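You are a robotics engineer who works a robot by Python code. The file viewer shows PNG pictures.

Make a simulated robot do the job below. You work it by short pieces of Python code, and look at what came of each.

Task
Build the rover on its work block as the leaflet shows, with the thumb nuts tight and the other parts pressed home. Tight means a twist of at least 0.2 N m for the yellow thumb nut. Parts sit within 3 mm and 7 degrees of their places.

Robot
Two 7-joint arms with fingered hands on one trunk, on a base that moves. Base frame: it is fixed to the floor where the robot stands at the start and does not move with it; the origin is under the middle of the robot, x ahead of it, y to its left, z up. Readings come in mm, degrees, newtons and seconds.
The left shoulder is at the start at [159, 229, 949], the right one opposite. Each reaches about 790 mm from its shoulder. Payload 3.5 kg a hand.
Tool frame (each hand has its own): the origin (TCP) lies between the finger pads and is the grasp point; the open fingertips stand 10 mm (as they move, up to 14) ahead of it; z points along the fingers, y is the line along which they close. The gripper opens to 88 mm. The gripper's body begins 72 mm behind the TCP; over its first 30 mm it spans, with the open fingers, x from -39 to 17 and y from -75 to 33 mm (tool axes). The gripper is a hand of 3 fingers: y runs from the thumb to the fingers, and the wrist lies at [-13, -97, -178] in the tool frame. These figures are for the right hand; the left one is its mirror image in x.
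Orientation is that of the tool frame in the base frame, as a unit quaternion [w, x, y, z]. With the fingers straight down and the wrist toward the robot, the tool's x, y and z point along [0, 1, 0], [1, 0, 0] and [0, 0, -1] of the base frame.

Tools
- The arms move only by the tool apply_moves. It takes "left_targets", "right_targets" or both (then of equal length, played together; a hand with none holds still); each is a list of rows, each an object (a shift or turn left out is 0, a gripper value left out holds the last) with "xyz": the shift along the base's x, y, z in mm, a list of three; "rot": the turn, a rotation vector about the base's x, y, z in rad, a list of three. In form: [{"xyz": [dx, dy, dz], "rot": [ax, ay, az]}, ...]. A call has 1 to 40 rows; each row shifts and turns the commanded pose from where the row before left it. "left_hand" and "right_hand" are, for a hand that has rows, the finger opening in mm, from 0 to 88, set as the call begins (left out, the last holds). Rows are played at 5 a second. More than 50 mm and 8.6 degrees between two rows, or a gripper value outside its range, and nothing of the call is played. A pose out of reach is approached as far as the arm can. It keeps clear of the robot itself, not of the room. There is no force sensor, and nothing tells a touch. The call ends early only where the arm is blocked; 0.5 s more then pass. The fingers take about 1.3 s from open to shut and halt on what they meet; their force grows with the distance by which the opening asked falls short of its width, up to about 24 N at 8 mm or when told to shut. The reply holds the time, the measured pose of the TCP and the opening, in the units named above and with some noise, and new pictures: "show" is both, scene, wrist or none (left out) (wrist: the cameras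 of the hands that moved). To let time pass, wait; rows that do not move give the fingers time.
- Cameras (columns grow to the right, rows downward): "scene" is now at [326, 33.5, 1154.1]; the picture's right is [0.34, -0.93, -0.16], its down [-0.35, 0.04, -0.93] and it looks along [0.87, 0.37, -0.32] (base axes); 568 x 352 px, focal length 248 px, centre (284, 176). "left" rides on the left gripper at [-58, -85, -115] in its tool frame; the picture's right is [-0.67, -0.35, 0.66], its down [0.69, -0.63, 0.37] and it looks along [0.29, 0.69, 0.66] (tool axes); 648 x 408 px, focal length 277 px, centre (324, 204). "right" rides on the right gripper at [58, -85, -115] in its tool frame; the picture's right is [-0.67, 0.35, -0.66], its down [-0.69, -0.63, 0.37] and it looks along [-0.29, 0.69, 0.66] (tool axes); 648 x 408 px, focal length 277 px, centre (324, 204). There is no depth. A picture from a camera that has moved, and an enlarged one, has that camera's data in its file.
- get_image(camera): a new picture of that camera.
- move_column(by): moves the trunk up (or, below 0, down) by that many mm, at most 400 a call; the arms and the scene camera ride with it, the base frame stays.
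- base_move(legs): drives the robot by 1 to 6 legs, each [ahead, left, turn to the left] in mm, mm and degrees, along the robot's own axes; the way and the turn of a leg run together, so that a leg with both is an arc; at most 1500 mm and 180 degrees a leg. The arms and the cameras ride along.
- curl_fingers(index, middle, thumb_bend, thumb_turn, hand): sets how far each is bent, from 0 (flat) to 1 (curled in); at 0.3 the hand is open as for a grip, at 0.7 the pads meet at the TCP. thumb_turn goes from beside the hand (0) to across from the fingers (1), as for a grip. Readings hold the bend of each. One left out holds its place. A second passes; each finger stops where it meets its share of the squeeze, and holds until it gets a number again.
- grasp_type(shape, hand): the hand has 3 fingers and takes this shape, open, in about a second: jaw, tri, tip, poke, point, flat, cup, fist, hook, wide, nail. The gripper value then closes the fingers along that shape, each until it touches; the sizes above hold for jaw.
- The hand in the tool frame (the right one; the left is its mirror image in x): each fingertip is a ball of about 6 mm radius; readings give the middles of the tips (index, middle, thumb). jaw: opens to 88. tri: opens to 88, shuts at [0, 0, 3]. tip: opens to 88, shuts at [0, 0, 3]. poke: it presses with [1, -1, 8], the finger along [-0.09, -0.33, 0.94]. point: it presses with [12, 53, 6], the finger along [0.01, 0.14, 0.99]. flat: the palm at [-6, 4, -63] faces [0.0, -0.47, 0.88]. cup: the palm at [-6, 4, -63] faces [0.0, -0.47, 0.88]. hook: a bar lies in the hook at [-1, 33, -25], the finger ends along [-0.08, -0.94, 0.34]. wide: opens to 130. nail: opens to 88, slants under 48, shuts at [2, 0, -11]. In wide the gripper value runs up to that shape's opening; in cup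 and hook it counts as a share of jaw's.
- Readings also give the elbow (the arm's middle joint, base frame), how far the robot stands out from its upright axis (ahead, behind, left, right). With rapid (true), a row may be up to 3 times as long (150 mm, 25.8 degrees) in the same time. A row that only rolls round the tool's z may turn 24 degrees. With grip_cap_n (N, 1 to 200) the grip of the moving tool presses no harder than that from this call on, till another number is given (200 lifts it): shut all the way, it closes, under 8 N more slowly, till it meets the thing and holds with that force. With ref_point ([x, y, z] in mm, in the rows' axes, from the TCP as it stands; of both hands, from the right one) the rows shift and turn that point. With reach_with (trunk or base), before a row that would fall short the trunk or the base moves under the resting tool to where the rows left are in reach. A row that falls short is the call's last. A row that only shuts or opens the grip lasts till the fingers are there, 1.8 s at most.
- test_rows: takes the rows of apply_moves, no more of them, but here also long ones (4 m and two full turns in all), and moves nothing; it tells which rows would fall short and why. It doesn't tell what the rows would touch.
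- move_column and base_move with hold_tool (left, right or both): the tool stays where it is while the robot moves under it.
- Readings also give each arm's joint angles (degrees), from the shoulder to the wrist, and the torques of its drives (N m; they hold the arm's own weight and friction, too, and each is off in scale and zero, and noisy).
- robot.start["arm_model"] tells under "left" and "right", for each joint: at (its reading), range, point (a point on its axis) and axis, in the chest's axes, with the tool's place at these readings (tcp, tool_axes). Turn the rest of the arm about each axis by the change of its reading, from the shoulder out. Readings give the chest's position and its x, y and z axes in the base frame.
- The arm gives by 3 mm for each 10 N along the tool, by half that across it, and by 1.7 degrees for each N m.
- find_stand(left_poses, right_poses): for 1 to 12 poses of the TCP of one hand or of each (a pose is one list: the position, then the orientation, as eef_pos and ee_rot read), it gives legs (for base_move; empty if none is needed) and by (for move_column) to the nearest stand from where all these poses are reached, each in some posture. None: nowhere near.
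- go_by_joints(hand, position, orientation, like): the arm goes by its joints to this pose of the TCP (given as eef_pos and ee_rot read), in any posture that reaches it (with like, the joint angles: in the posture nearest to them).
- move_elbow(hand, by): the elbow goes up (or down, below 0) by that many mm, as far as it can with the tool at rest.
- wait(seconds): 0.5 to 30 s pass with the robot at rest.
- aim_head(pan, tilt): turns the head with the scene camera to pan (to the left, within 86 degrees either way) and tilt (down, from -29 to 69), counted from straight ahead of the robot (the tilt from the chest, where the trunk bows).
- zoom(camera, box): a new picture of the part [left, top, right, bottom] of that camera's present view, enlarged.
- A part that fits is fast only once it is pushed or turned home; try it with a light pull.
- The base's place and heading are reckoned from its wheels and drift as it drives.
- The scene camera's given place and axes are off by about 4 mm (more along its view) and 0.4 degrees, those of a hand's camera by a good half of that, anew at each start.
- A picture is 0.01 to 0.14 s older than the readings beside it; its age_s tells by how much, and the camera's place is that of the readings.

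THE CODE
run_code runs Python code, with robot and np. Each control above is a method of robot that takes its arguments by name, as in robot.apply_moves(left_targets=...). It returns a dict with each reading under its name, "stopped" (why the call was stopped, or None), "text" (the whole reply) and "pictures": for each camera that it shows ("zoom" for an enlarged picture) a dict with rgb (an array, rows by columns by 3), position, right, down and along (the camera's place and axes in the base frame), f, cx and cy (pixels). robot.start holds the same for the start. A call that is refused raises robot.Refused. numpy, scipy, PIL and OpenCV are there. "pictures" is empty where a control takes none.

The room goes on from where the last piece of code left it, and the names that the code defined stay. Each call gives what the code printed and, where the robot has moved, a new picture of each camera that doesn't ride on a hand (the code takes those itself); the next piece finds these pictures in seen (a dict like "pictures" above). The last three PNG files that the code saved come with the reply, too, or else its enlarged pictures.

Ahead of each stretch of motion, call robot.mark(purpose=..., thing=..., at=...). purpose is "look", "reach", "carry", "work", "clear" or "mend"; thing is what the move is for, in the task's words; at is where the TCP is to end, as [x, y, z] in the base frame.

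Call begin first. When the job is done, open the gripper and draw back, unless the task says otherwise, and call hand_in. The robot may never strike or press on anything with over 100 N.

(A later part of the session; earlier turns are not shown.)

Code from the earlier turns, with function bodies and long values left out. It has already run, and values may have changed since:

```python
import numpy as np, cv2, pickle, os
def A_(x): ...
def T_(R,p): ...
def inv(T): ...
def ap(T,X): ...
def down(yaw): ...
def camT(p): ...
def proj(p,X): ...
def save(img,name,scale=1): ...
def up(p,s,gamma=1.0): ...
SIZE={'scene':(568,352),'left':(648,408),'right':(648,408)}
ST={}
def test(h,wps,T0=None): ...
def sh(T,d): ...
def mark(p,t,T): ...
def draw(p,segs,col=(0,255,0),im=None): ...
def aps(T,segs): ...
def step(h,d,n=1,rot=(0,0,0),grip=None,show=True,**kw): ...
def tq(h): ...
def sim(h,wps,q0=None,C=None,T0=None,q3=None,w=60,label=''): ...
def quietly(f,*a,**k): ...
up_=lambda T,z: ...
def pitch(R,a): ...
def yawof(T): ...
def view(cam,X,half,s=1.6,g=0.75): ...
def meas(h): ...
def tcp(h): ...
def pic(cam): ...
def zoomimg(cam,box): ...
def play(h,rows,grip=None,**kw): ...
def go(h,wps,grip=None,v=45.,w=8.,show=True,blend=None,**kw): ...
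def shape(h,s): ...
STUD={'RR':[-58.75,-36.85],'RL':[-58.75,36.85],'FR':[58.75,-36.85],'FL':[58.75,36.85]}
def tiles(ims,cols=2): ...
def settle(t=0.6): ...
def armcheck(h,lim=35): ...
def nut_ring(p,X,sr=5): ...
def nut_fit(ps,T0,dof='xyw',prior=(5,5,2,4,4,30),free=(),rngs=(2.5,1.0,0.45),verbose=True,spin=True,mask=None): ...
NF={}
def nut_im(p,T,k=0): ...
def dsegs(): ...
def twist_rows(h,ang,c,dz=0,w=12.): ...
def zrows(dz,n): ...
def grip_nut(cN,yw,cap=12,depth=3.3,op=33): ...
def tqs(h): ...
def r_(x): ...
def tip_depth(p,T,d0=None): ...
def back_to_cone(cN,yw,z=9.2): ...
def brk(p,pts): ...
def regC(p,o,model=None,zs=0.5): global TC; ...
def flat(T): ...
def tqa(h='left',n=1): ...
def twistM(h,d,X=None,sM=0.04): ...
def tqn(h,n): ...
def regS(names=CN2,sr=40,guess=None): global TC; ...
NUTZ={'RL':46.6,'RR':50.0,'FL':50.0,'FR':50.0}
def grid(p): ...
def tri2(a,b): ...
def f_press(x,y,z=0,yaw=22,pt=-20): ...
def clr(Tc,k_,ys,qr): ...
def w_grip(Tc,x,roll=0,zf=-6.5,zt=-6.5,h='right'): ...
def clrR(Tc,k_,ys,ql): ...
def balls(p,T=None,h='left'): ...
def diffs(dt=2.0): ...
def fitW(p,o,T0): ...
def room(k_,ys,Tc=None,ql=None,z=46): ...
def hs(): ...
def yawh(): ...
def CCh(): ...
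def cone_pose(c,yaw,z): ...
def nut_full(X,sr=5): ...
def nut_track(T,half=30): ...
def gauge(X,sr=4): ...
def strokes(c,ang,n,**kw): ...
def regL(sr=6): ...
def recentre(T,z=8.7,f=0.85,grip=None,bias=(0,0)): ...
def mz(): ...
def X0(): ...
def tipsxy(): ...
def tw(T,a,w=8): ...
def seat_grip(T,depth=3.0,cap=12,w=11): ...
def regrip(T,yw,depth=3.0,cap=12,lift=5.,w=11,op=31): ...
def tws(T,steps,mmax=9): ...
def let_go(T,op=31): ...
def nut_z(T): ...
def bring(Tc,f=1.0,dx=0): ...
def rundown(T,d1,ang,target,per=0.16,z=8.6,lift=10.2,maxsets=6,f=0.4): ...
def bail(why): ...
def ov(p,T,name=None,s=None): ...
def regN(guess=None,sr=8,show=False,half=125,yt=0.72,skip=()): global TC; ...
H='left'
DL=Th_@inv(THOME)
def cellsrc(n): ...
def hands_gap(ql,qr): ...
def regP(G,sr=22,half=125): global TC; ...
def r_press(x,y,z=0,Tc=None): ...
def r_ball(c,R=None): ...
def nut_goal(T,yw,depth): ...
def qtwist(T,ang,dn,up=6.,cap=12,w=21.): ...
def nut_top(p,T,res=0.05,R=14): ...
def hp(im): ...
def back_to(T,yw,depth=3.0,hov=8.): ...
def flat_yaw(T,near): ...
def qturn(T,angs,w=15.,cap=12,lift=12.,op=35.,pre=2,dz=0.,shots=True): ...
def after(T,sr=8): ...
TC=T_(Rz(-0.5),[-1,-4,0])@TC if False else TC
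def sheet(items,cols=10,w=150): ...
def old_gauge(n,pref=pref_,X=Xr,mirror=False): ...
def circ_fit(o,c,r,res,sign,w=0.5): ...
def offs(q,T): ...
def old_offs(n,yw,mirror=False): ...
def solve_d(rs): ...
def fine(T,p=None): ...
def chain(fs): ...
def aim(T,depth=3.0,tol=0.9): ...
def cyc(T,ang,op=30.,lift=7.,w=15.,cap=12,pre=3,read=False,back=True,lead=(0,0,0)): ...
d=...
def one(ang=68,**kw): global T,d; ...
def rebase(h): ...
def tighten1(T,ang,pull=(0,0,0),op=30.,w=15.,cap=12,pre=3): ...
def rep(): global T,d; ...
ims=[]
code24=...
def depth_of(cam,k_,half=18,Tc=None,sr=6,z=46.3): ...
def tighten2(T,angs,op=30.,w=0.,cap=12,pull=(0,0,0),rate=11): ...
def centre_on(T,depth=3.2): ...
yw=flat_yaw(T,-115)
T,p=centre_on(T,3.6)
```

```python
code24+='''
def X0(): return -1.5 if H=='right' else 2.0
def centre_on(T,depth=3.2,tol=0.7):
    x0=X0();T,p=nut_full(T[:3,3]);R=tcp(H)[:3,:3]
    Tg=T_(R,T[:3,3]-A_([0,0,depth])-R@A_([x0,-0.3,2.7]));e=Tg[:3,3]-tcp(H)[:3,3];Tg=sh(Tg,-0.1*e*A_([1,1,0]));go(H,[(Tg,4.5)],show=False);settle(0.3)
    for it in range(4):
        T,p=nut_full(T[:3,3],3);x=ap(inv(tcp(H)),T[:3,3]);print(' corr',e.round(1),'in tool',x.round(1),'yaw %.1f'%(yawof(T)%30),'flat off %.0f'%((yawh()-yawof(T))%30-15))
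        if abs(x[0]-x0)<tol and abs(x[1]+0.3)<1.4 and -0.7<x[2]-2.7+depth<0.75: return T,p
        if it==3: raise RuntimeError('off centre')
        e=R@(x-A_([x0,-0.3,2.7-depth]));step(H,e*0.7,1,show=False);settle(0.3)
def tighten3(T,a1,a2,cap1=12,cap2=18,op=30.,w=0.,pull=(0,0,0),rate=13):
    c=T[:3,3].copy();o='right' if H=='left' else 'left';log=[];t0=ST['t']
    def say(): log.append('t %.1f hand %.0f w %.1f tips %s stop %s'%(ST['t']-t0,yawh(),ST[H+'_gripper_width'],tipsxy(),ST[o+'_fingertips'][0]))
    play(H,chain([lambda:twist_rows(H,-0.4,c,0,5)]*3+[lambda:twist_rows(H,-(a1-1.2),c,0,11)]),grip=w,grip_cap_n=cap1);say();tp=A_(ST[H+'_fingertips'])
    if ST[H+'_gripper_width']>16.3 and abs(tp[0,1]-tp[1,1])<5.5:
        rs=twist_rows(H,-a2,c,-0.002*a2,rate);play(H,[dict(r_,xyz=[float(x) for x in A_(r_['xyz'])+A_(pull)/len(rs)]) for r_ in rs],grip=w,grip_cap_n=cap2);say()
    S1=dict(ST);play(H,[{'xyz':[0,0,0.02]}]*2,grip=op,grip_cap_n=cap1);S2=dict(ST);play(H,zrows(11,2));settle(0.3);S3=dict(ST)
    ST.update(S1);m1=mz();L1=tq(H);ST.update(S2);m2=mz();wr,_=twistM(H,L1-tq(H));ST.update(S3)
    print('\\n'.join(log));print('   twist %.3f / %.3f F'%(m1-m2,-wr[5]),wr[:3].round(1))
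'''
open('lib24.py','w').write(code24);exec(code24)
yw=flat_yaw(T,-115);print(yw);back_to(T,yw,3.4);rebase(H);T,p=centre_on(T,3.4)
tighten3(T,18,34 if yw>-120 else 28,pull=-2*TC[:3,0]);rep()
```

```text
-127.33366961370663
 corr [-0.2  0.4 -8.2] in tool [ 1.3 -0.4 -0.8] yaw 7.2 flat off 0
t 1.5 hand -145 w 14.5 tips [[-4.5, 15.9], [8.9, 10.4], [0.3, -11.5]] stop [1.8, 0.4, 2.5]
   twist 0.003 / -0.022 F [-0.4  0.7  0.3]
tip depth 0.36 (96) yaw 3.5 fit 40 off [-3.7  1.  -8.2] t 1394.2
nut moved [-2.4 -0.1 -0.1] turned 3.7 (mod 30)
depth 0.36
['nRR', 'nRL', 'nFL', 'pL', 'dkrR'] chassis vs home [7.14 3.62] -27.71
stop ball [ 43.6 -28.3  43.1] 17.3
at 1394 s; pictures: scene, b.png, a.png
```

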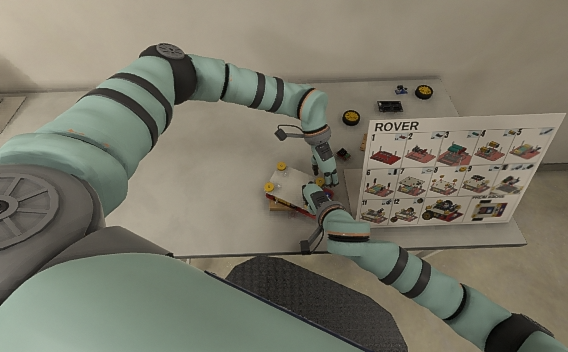

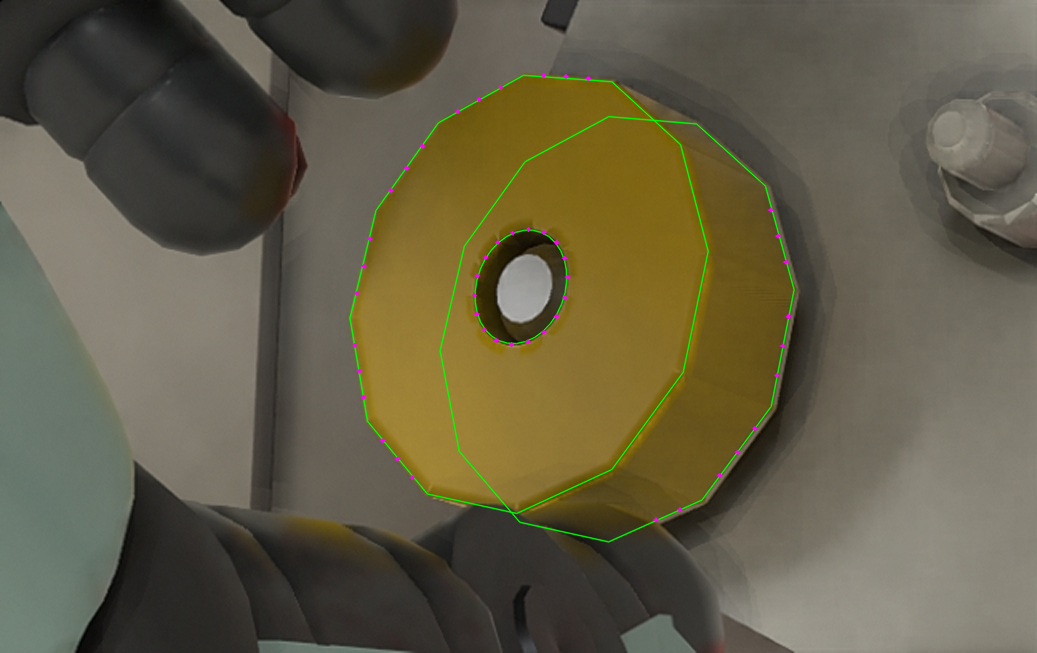

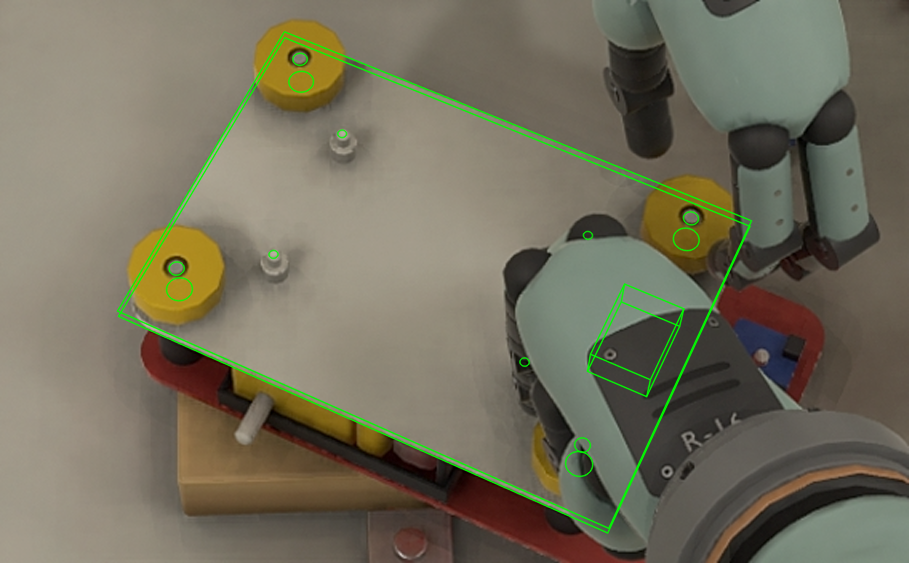

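```python
yw=-106;back_to(T,yw,2.8);rebase(H);T,p=centre_on(T,2.8,tol=0.6)
pr=view('right',ap(TC,[45,-28,42]),28,g=0.7);save(pr['rgb'],'c.png')
tighten3(T,18,32,cap2=16,pull=-2*TC[:3,0]);rep()
```

```text
corr [ 1.1 -1.8 -7.6] in tool [2.  0.  0.4] yaw 2.7 flat off -4
t 1.5 hand -124 w 18.3 tips [[-5.2, 15.0], [8.8, 12.8], [-3.1, -15.8]] stop [1.8, 0.4, 2.5]
t 2.8 hand -156 w 18.9 tips [[-5.4, 16.3], [9.3, 13.5], [-3.8, -14.1]] stop [1.8, 0.4, 2.5]
   twist 0.227 / 0.265 F [1.6 4.3 0.1]
tip depth 0.28 (106) yaw 15.2 fit 41 off [-2.3 -0.2 -8.3] t 1402.3
nut moved [-3.4  1.5 -0.5] turned 17.5 (mod 30)
depth 0.30
['nRR', 'nRL', 'nFL', 'dkrR'] chassis vs home [5.74 2.8 ] -28.6
stop ball [ 44.9 -26.3  43.1] 17.4
at 1402 s; pictures: scene, c.png, b.png, a.png
```

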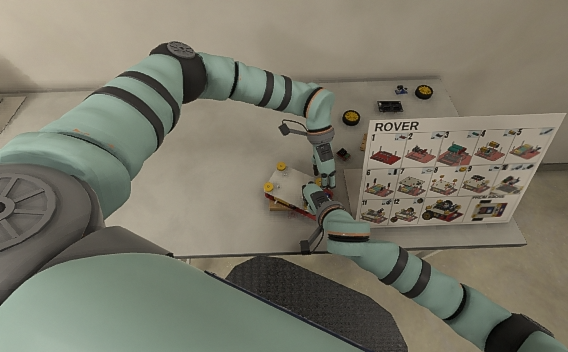

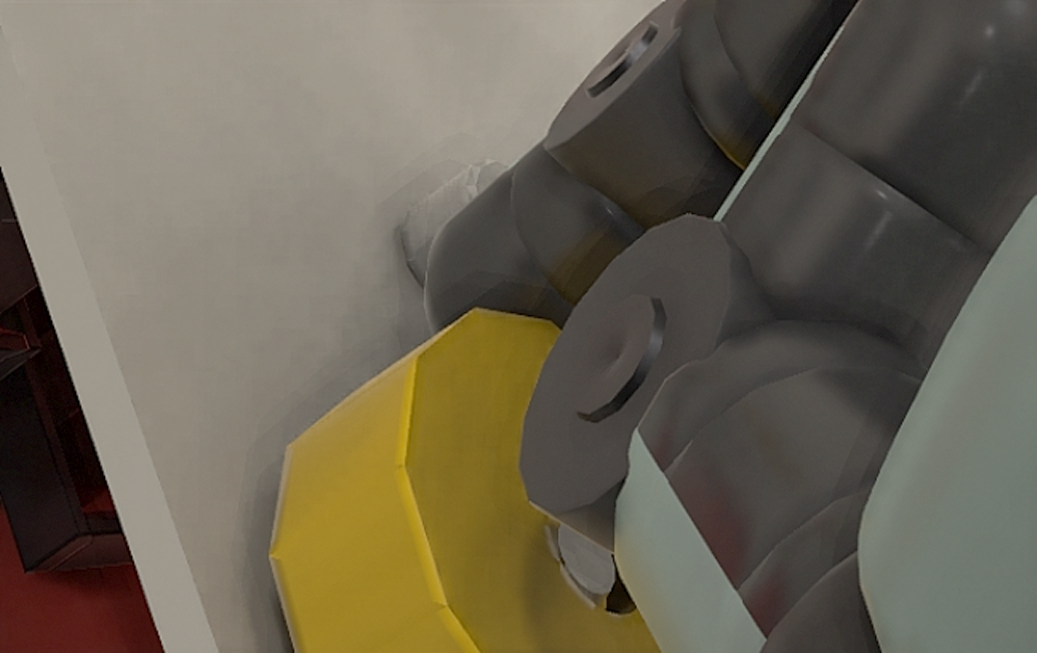

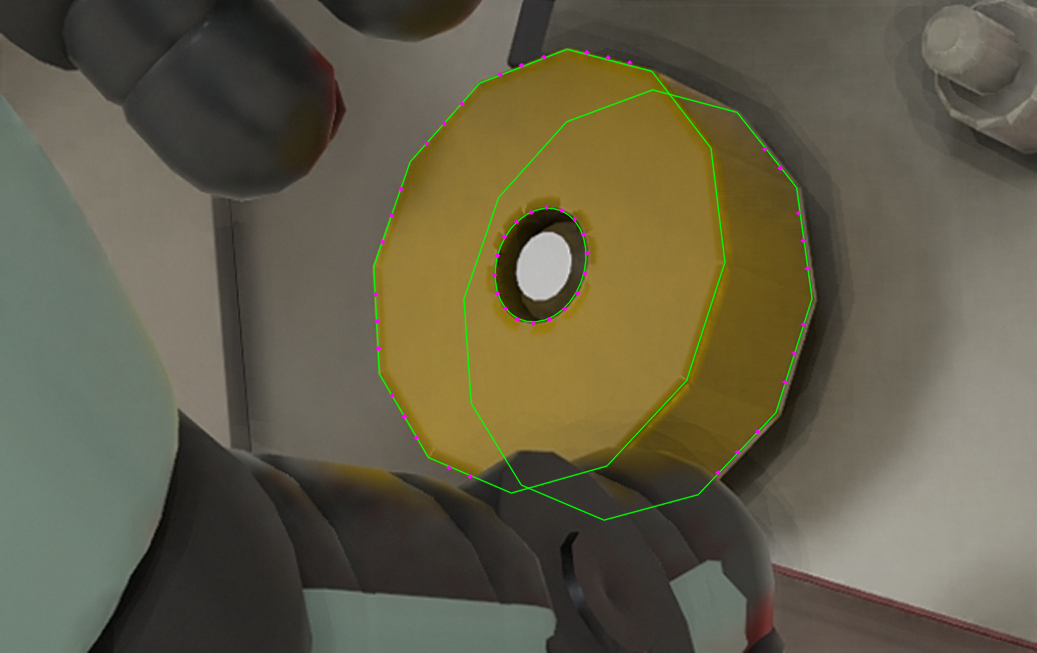

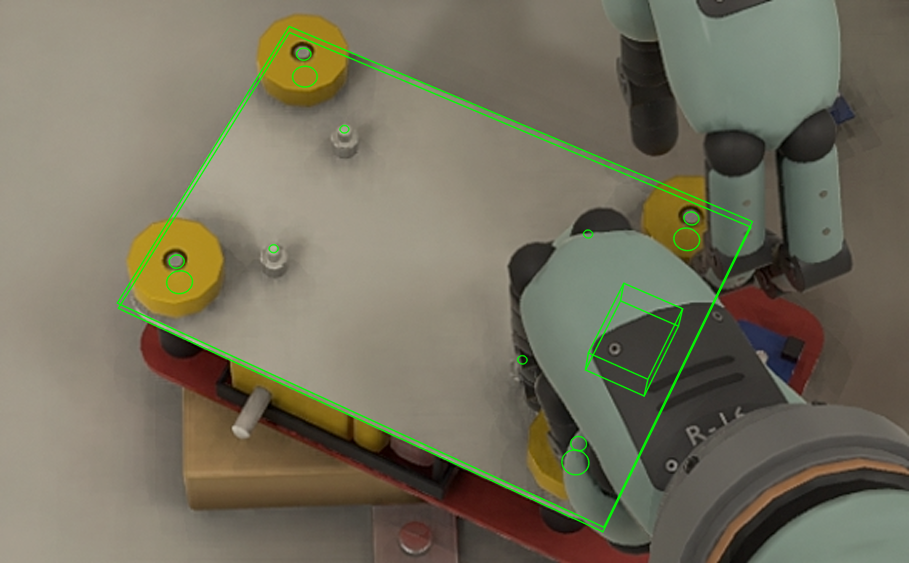

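```python
NUTZ['FL']=46.5;NUTZ['FR']=46.8;TL=DL@TC
BALLL=A_([-2.0,0.1,3.1])
def l_ball(c,R): return T_(R,A_(c)-R@BALLL)
for yl in (-180,-195):
    Rl=pitch(down(yl),-20);Tls=l_ball(ap(TL,[-45,61,29]),Rl);print(Rl.round(2));sim('left',[up_(Tls,40),Tls],w=20);ql=quietly(sim,'left',[up_(Tls,40),Tls],w=20)
room('FR',(95,85,75,65,50,30,10),TC,ql,z=46)
print(ap(TC,STUD['FR']+[46]),yawof(TC))
```

```text
[[ 0.   -0.94 -0.34]
 [-1.   -0.   -0.  ]
 [ 0.    0.34 -0.94]]
 q [  72.   18.  -94.   17. -104.  147.  -28.] err 10 margin 15(j4) leaf/wall/table [ 85. 222. 117.] elbow [ 542.  659. 1138.]
 q [  69.   15.  -94.   13. -101.  141.  -26.] err 23 margin 11(j4) leaf/wall/table [156. 234.  89.] elbow [ 531.  654. 1118.]
[[-0.26 -0.91 -0.33]
 [-0.97  0.24  0.09]
 [ 0.    0.34 -0.94]]
 q [  73.    8.  -94.    4. -136.  168.  -63.] err 14 margin -4(j6) leaf/wall/table [ 76. 240. 117.] elbow [ 518.  615. 1131.]
 q [  70.   15.  -94.   20. -110.  143.  -33.] err 31 margin 18(j4) leaf/wall/table [137. 252.  92.] elbow [ 533.  650. 1125.]
FR ['95: m41(j2) r34(10,10) l32', '85: m43(j2) r31(10,10) l39', '75: m44(j2) r28(10,10) l48', '65: m45(j2) r27(10,10) l58', '50: m43(j4) r29(10,10) l74', '30: m39(j4) r30(10,9) l88', '10: m37(j2) r32(10,9) l91']
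[500.77 504.27 855.79] -114.80119957127188
at 1402 s; pictures: none, as the robot has not moved
```

```python
for yl,pt,X_ in ((-120,-10,-20),(-130,-10,-22),(-140,0,-25)):
    Rl=pitch(down(yl),pt);Tls=l_ball(ap(TL,[X_,57.5,30]),Rl);sim('left',[up_(Tls,40),Tls],w=20);ql=quietly(sim,'left',[up_(Tls,40),Tls],w=20)
    print('cap',ap(inv(TL)@Tls,[-16.7,-3.8,-20.5]).round(1),'DIP',ap(inv(TL)@Tls,[-3,5,-9]).round(1));room('FR',(90,75,50,30),TC,ql,z=46)
```

```text
q [ 69.  54. -94.  81. -47.  52.  69.] err 0 margin 53(j3) leaf/wall/table [ 73. 296. 118.] elbow [ 564.  838. 1198.]
 q [ 65.  50. -94.  75. -46.  53.  64.] err 0 margin 53(j3) leaf/wall/table [147. 296.  86.] elbow [ 561.  826. 1170.]
cap [-29.2  43.6  52.6] DIP [-17.4  56.3  42.8]
FR ['90: m42(j2) r56(9,3) l35', '75: m44(j2) r54(9,3) l48', '50: m43(j4) r46(9,10) l74', '30: m39(j4) r40(9,10) l88']
 q [ 70.  51. -94.  75. -50.  65.  59.] err 0 margin 53(j3) leaf/wall/table [ 79. 279. 119.] elbow [ 568.  819. 1193.]
 q [ 67.  46. -94.  68. -50.  65.  54.] err 0 margin 53(j3) leaf/wall/table [146. 279.  86.] elbow [ 564.  806. 1166.]
cap [-33.5  45.4  52.6] DIP [-19.6  55.8  42.8]
FR ['90: m42(j2) r48(9,3) l35', '75: m44(j2) r47(9,3) l48', '50: m43(j4) r37(9,10) l74', '30: m39(j4) r32(9,10) l88']
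 q [ 74.  48. -94.  76. -65.  68.  62.] err 0 margin 53(j3) leaf/wall/table [ 88. 290. 123.] elbow [ 573.  802. 1203.]
 q [ 70.  44. -94.  70. -66.  68.  59.] err 0 margin 53(j3) leaf/wall/table [134. 290.  91.] elbow [ 569.  790. 1175.]
cap [-34.8  45.9  53.6] DIP [-21.   54.5  42.1]
FR ['90: m42(j2) r45(9,3) l35', '75: m44(j2) r38(9,10) l48', '50: m43(j4) r27(9,10) l74', '30: m39(j4) r22(9,10) l88']
at 1402 s; pictures: none, as the robot has not moved
```

```python
Rl=pitch(down(-120),-10);Tls=l_ball(ap(TL,[-20,58.5,30]),Rl)
mark('reach','chassis (a stop at the far edge)',Tls)
go('left',[(up_(tcp('left'),12),12),(up_(l_ball(ap(TL,[-15,62,30]),Rl),45),35)],show=False);shape('left','poke')
go('left',[(up_(l_ball(ap(TL,[-20,61,30]),Rl),14),15),(Tls,7)],show=False);settle(0.3);print(ST['left_fingertips'][0])
H='right';cN=ap(TC,STUD['FR']+[46.8]);Tg=nut_goal(T_(np.eye(3),cN),78,2.5);mark('reach','front right thumb nut',Tg)
T0_=tcp('right');W1=sh(T0_,[-1,1,16]);W2=T_(pitch(down(45),-6),cN+A_([0,0,34]));test('right',[W1,W2,up_(Tg,20),Tg,T_(down(25),Tg[:3,3])])
go('right',[(W1,8),(W2,15)],show=False);shape('right','jaw')
go('right',[(up_(Tg,22),12),(up_(Tg,11),8)],grip=28,grip_cap_n=12,show=False);settle(0.4);armcheck('right');rebase('right')
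T,p=nut_full(cN,8);print(ap(inv(tcp(H)),T[:3,3]).round(1),'depth %.2f yaw %.1f'%(fine(T,p),yawof(T)%30),ST['right_fingertips']);save(nut_im(p,T),'a.png')
p=regN(skip=('FR',),yt=0.5,sr=10);save(draw(p,aps(TC,dsegs())),'b.png');print('stop ball',ap(inv(DL@TC),ap(meas('left'),BALLL)))
```

```text
poke [[-1.2, 6.3, 3.2], [8.3, -1.8, -35.2], [-8.5, 1.7, -32.4]]
[-2.1, -0.3, 1.5]
every row is in reach
right fingertips at the last pose, as now bent (base frame): [[499.0, 506.0, 854.0], [500.0, 497.0, 897.0], [496.0, 508.0, 891.0]]
jaw [[5.3, 49.0, 2.0], [-9.0, 45.2, 4.2], [0.5, -46.6, 2.0]]
 sw -2 clear [ 54. 514. 117.]
[-2.9 -1.2 11.3] depth 0.73 yaw 13.1 [[4.3, 20.6, 3.0], [-9.4, 19.3, 3.1], [-0.7, -20.1, 2.2]]
['nRR', 'nRL', 'dprL', 'dprR', 'pR'] chassis vs home [5.43 3.25] -28.71
stop ball [-18.94  59.65  30.82]
at 1414 s; pictures: scene, a.png, b.png
```

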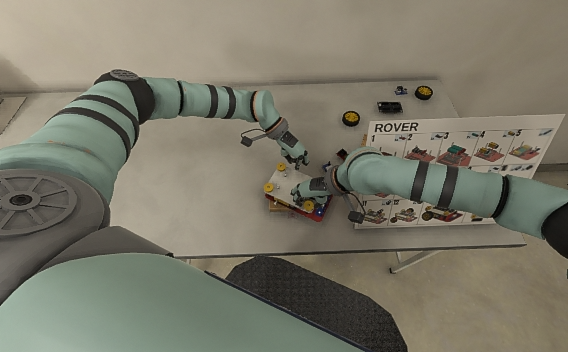

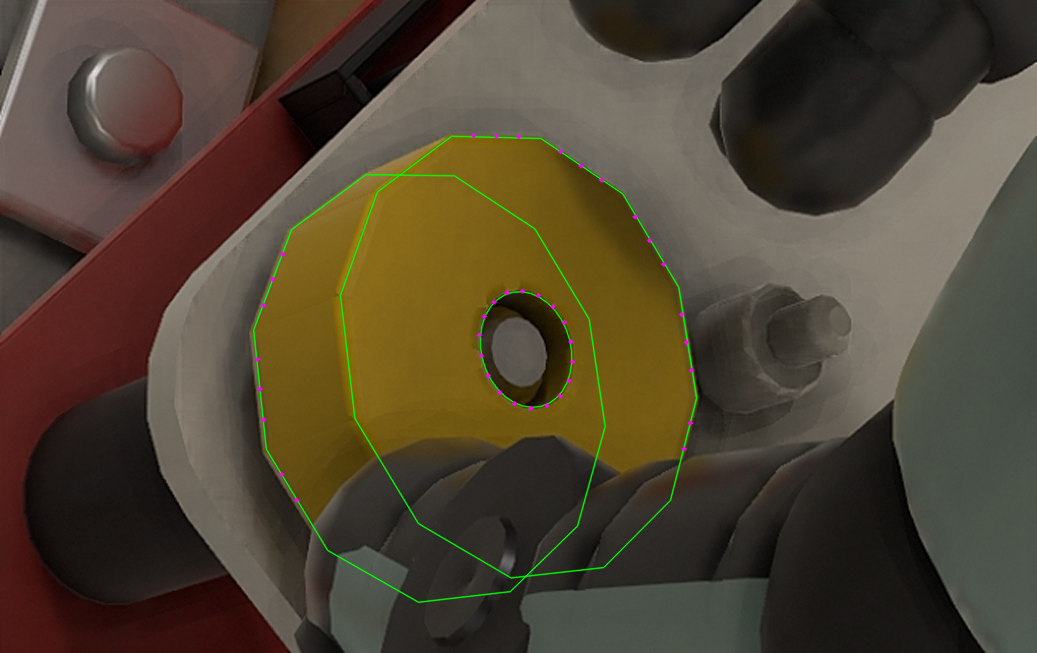

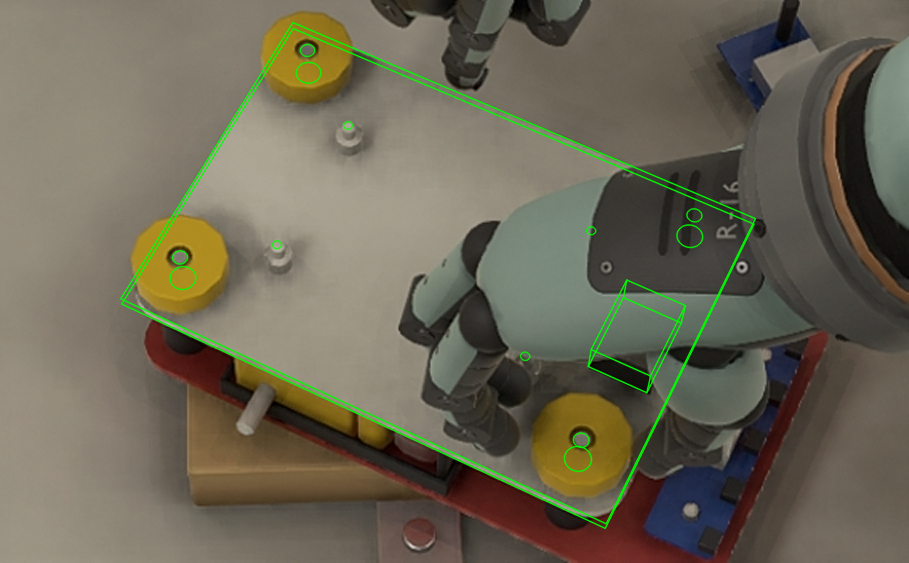

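```python
def X0(): return -2.1 if H=='right' else 2.0
step('left',-2.6*TC[:3,1],1,show=False)
yw=90;back_to(T,yw,2.5);rebase(H);T,p=centre_on(T,2.5,tol=0.8);armcheck('right');mark('work','front right thumb nut',tcp('right'))
def rep():
    global T,d
    rebase(H);T,p=after(T);d=fine(T,p);print('depth %.2f'%d)
    p=regN(skip=('FR','FL'),yt=0.5,sr=10);print('stop ball',ap(inv(DL@TC),ap(meas('left'),BALLL)).round(1));save(draw(p,aps(TC,dsegs())),'a.png')
ok=cyc(T,58,op=28,back=False,cap=10);rep()
```

```text
corr [-1.   0.9 -7.6] in tool [-1.9 -0.4  0.1] yaw 13.2 flat off 2
 sw -4 clear [ 38. 502. 106.]
   w 18.6 tips [[4.8, 13.5], [-10.1, 15.3], [0.6, -17.2]] m -0.073 stop finger [-1.9, -1.9, 3.2]
tip depth 0.56 (70) yaw 17.4 fit 36 off [  0.7  -1.8 -10.1] t 1420.1
nut moved [-0.7 -0.6 -0.3] turned 25.9 (mod 30)
depth 0.57
['nRR', 'nRL', 'dprL', 'dprR'] chassis vs home [6.81 3.42] -28.44
stop ball [-20.   55.3  30.7]
at 1420 s; pictures: scene, b.png, a.png
```

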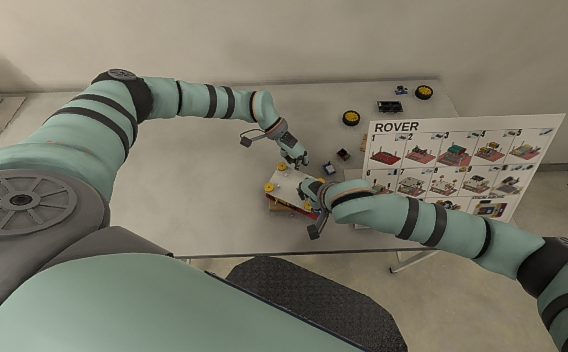

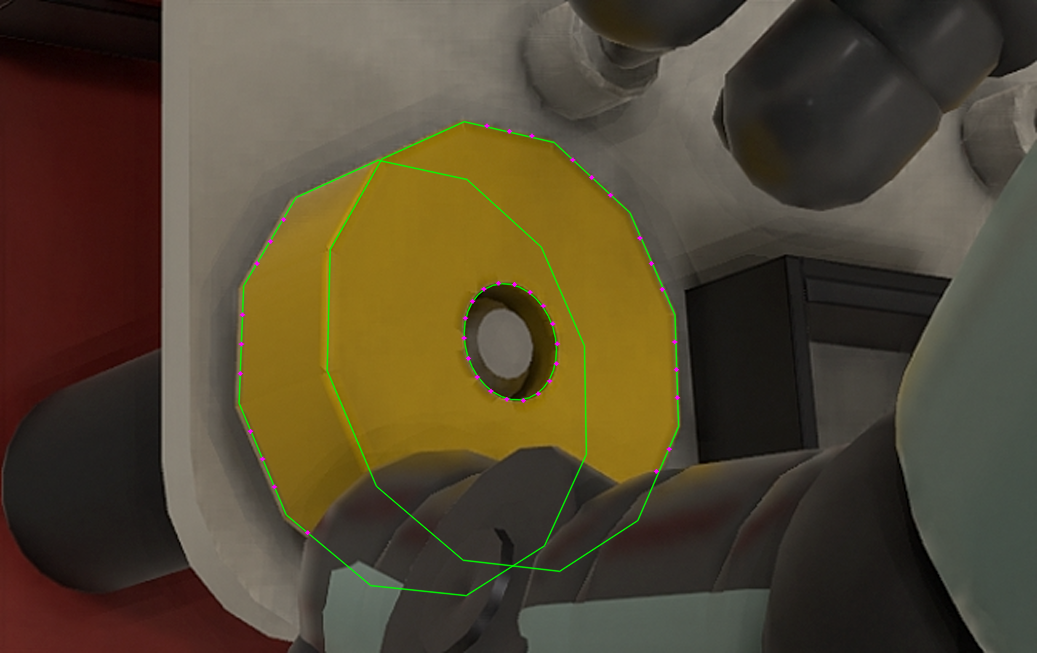

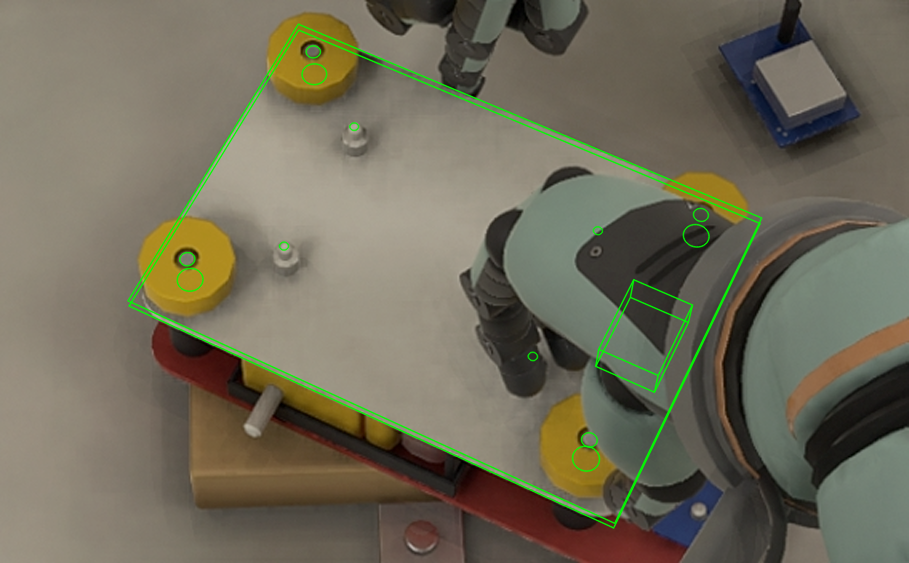

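```python
yw=90;back_to(T,yw,2.5);rebase(H);T,p=centre_on(T,2.5,tol=0.8)
ok=cyc(T,58,op=28,back=False,cap=12,read=True);rep()
```

```text
corr [-0.9 -0.3 -7.7] in tool [-2.2 -0.8 -0.5] yaw 17.7 flat off -3
   w 17.9 tips [[5.9, 15.2], [-10.4, 14.8], [-0.2, -15.8]] m 0.064 stop finger [-1.9, -1.9, 3.2] twist -0.021 / -0.020
tip depth 0.40 (72) yaw 25.1 fit 37 off [-0.3 -1.  -7.4] t 1427.1
nut moved [-3.   0.3 -2.6] turned 22.6 (mod 30)
depth 0.42
['nRR', 'nRL', 'dprR', 'pR'] chassis vs home [7.56 2.68] -28.58
stop ball [-21.1  55.5  30.6]
at 1427 s; pictures: scene, b.png, a.png
```

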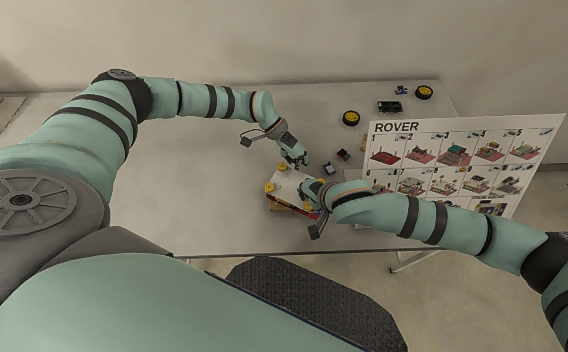

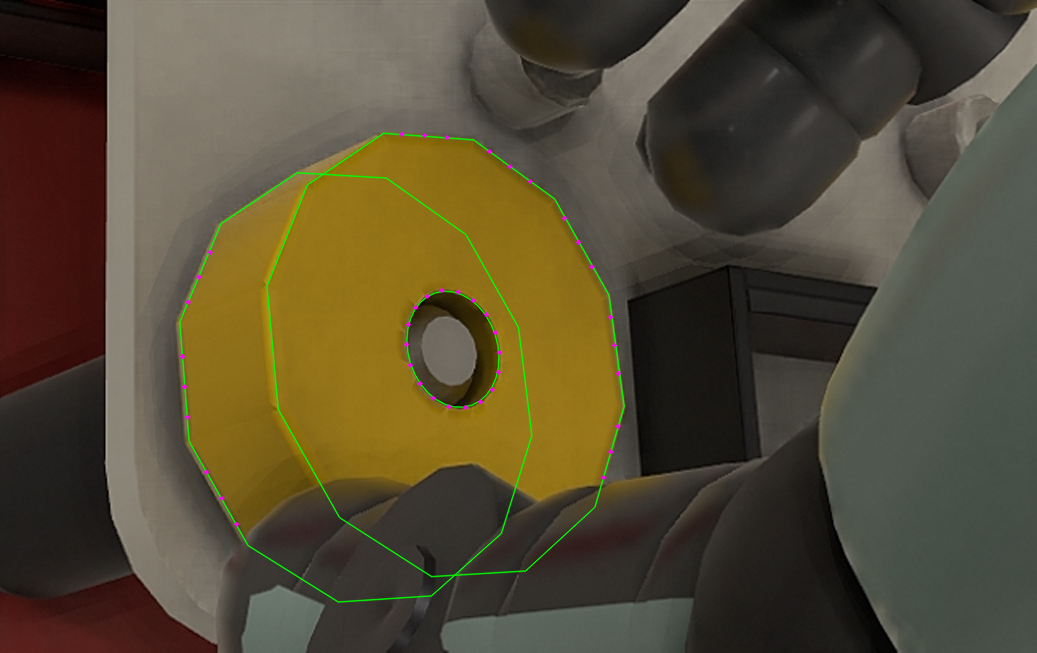

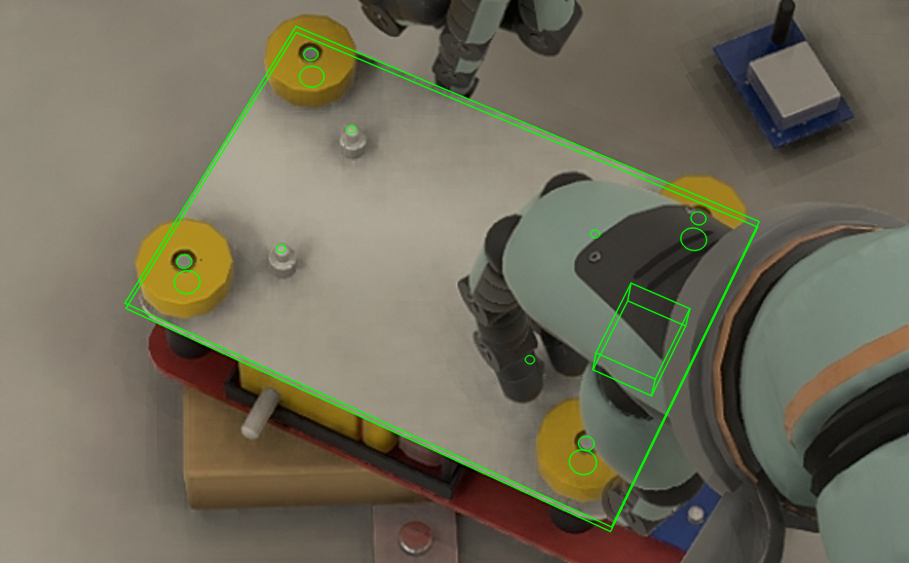

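```python
yw=90;back_to(T,yw,2.5);rebase(H);T,p=centre_on(T,2.5,tol=0.7)
tighten3(T,22,36,cap2=14,op=28);rep()
```

```text
corr [-0.3  0.5 -8.1] in tool [-2.2 -2.9 -0.3] yaw 25.7 flat off -11
 corr [ 0.1 -2.6  0.5] in tool [-1.9  0.4  0.8] yaw 25.0 flat off -10
t 1.4 hand 68 w 17.8 tips [[4.9, 13.4], [-8.6, 16.5], [-2.1, -14.4]] stop [-1.8, 0.5, 3.4]
t 2.7 hand 32 w 17.4 tips [[6.1, 11.9], [-9.4, 15.4], [0.3, -15.0]] stop [-1.8, 0.5, 3.4]
   twist 0.155 / 0.144 F [ 1.2 -1.1  1.6]
tip depth 0.32 (74) yaw 22.0 fit 35 off [ 1.7 -3.  -8.4] t 1436.2
nut moved [-0.2 -0.7  0.9] turned 3.0 (mod 30)
depth 0.35
['nRR', 'nRL', 'dprR'] chassis vs home [8.93 3.4 ] -27.16
stop ball [-20.9  54.9  30.7]
at 1436 s; pictures: scene, b.png, a.png
```

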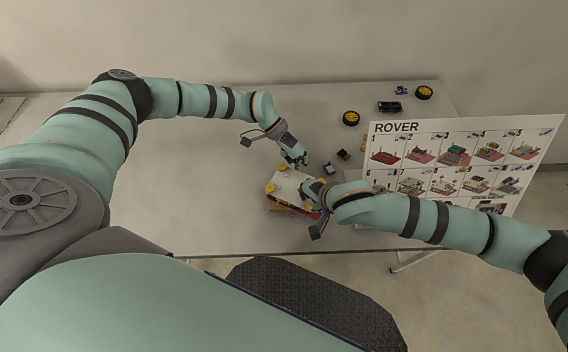

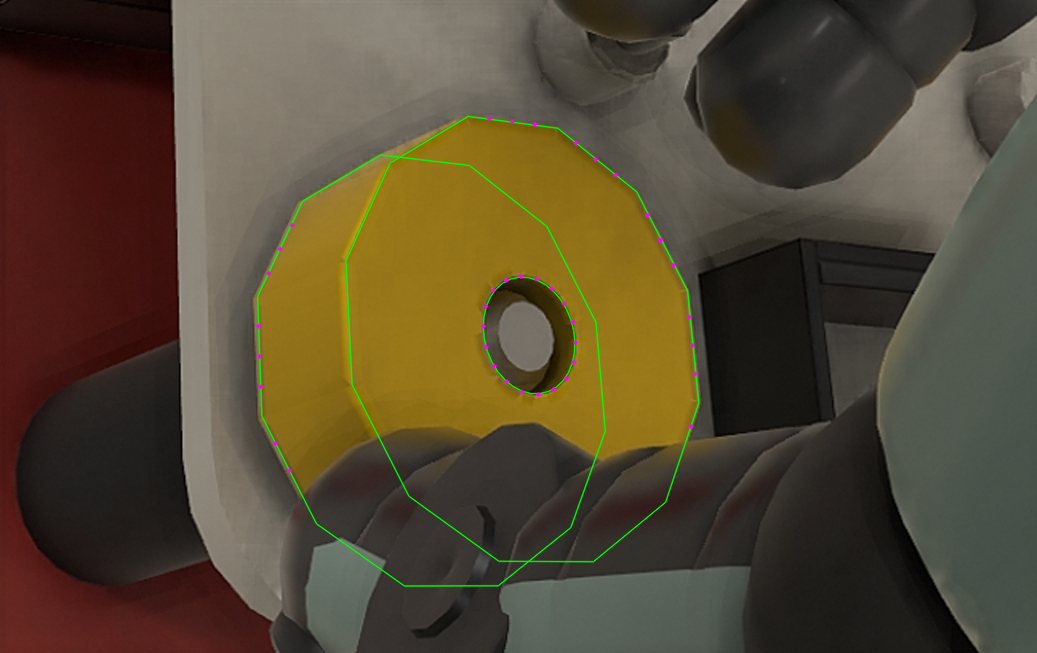

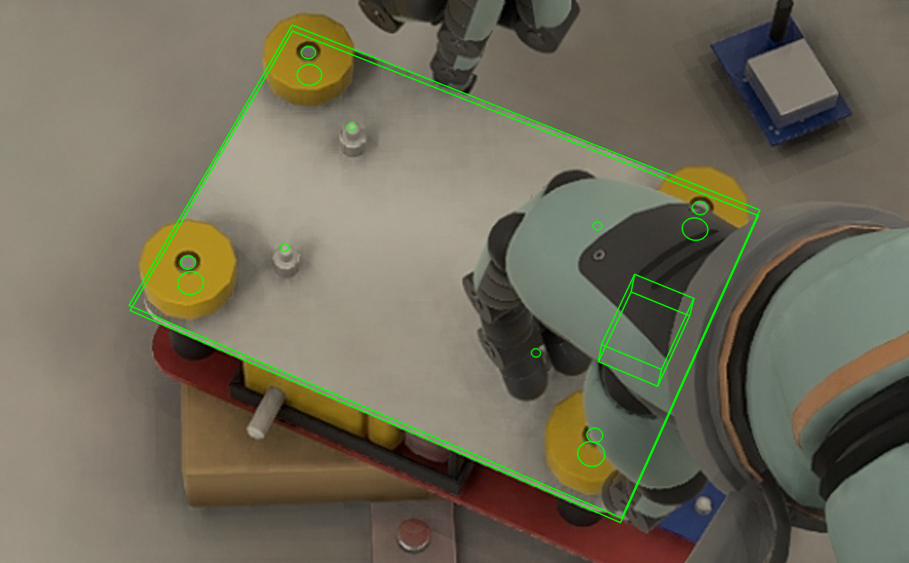

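```python
yw=94;back_to(T,yw,2.5);rebase(H);T,p=centre_on(T,2.5,tol=0.6);armcheck('right')
tighten3(T,22,38,cap2=17,op=28);rep()
```

```text
corr [ 0.7 -0.1 -8.7] in tool [-1.7 -1.   0.3] yaw 21.8 flat off -3
 sw 4 clear [ 32. 494. 106.]
Traceback (most recent call last):
  File "code488", line 1, in <module>
    yw=94;back_to(T,yw,2.5);rebase(H);T,p=centre_on(T,2.5,tol=0.6);armcheck('right')
                                                                   ~~~~~~~~^^^^^^^^^
RuntimeError: near the leaflet
at 1439 s; pictures: scene, 3650_zoom.png, 3654_zoom.png
```

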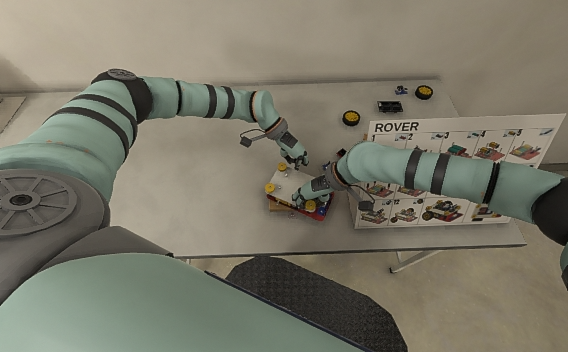

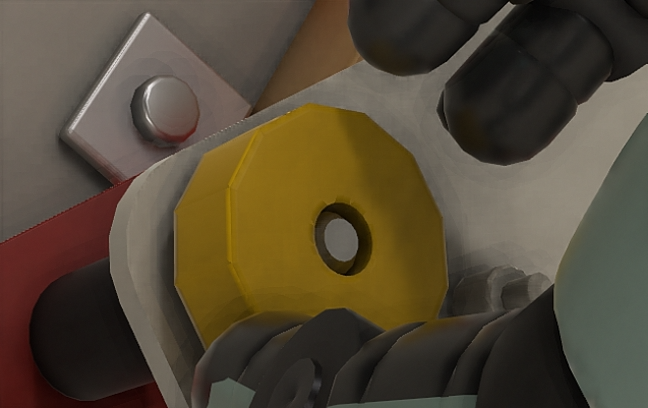

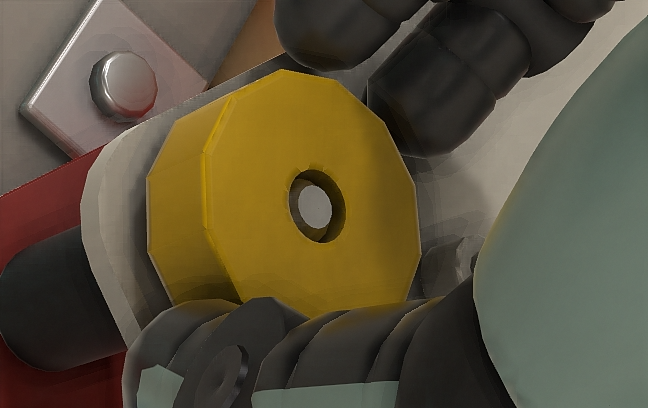

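```python
tighten3(T,22,38,cap2=17,op=28);rep()
```

```text
t 1.4 hand 72 w 7.0 tips [[4.7, 4.3], [-10.0, 8.8], [-0.8, -18.4]] stop [-1.8, -0.5, 2.0]
   twist -0.079 / -0.001 F [ 0.7  0.5 -6.1]
tip depth 0.28 (8) yaw 15.0 fit 23 off [ 5.3 -8.6 -7.9] t 1442.5
nut moved [ 3.9 -7.8 -0.5] turned 6.8 (mod 30)
depth 0.19
['nRR', 'nRL', 'dprL', 'dprR', 'pR'] chassis vs home [12.34  4.12] -21.93
stop ball [-18.7  54.7  30.8]
at 1443 s; pictures: scene, b.png, a.png
```

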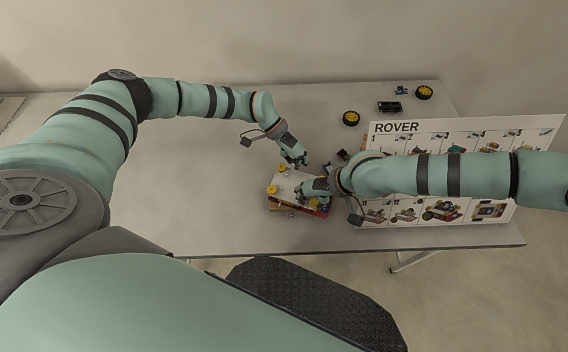

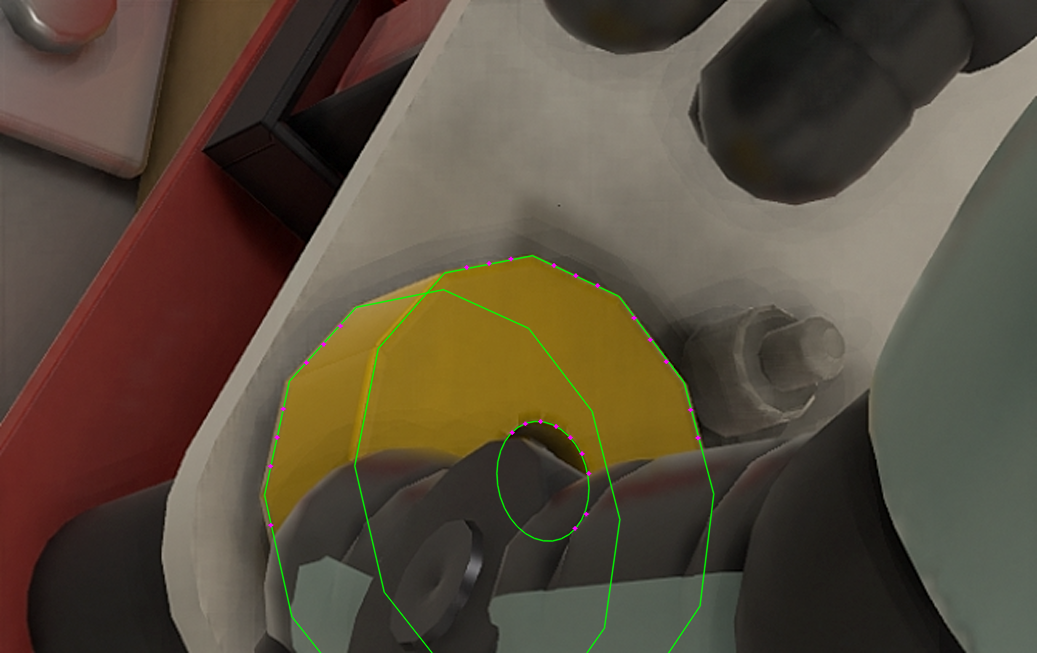

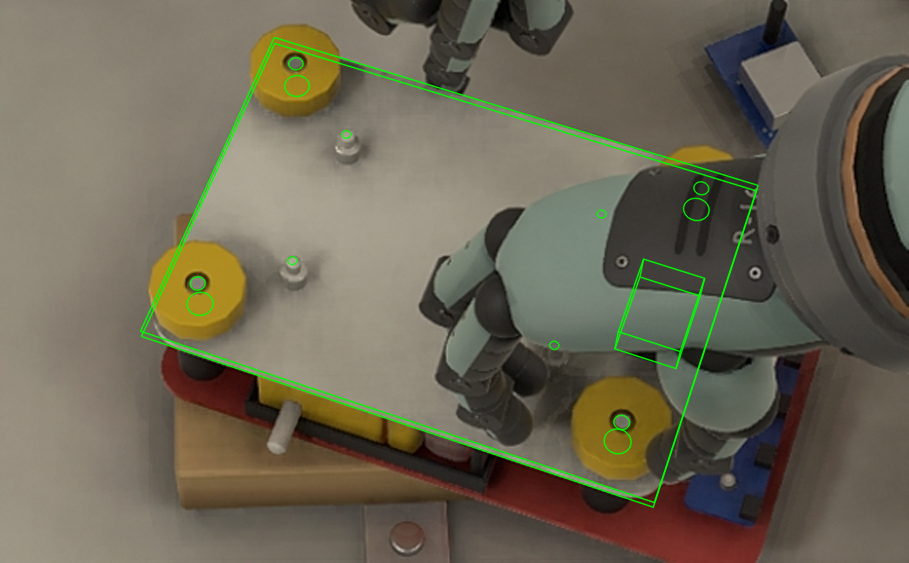

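```python
T=T_(T[:3,:3],T[:3,3]);sim('right',[nut_goal(T,84,2.5)],w=20)
code24+='''
def X0(): return -2.1 if H=='right' else 2.0
def centre_on(T,depth=3.2,tol=0.7,y0=0.4):
    x0=X0();T,p=nut_full(T[:3,3]);R=tcp(H)[:3,:3];print(' depth %.2f'%fine(T,p))
    Tg=T_(R,T[:3,3]-A_([0,0,depth])-R@A_([x0,y0,2.7]));e=Tg[:3,3]-tcp(H)[:3,3];Tg=sh(Tg,-0.1*e*A_([1,1,0]));go(H,[(Tg,4.5)],show=False);settle(0.3)
    for it in range(4):
        T,p=nut_full(T[:3,3],3);x=ap(inv(tcp(H)),T[:3,3]);print(' corr',e.round(1),'in tool',x.round(1),'yaw %.1f'%(yawof(T)%30),'flat off %.0f'%((yawh()-yawof(T))%30-15))
        if abs(x[0]-x0)<tol and abs(x[1]-y0)<0.9 and -0.7<x[2]-2.7+depth<0.75: return T,p
        if it==3: raise RuntimeError('off centre')
        e=R@(x-A_([x0,y0,2.7-depth]));step(H,e*0.7,1,show=False);settle(0.3)
'''
open('lib24.py','w').write(code24);exec(code24)
yw=84;back_to(T,yw,2.5);rebase(H);T,p=centre_on(T,2.5,tol=0.6);save(nut_im(p,T),'a.png')
pl=view('left',T[:3,3],36,g=0.7);save(pl['rgb'],'b.png');ps=view('scene',T[:3,3],36,g=0.7);save(ps['rgb'],'c.png')
```

```text
q [  80.   24. -102.   88.  114.  -31.  -33.] err 0 margin 45(j3) leaf/wall/table [ 28. 502. 104.] elbow [ 377.  187. 1185.]
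 depth 0.33
 corr [-1.9 -2.  -6.5] in tool [-3.4  1.8  3. ] yaw 14.6 flat off -6
 corr [ 1.4  1.2 -2.8] in tool [-2.2  0.6  0.4] yaw 14.7 flat off -6
at 1445 s; pictures: scene, a.png, b.png, c.png
```

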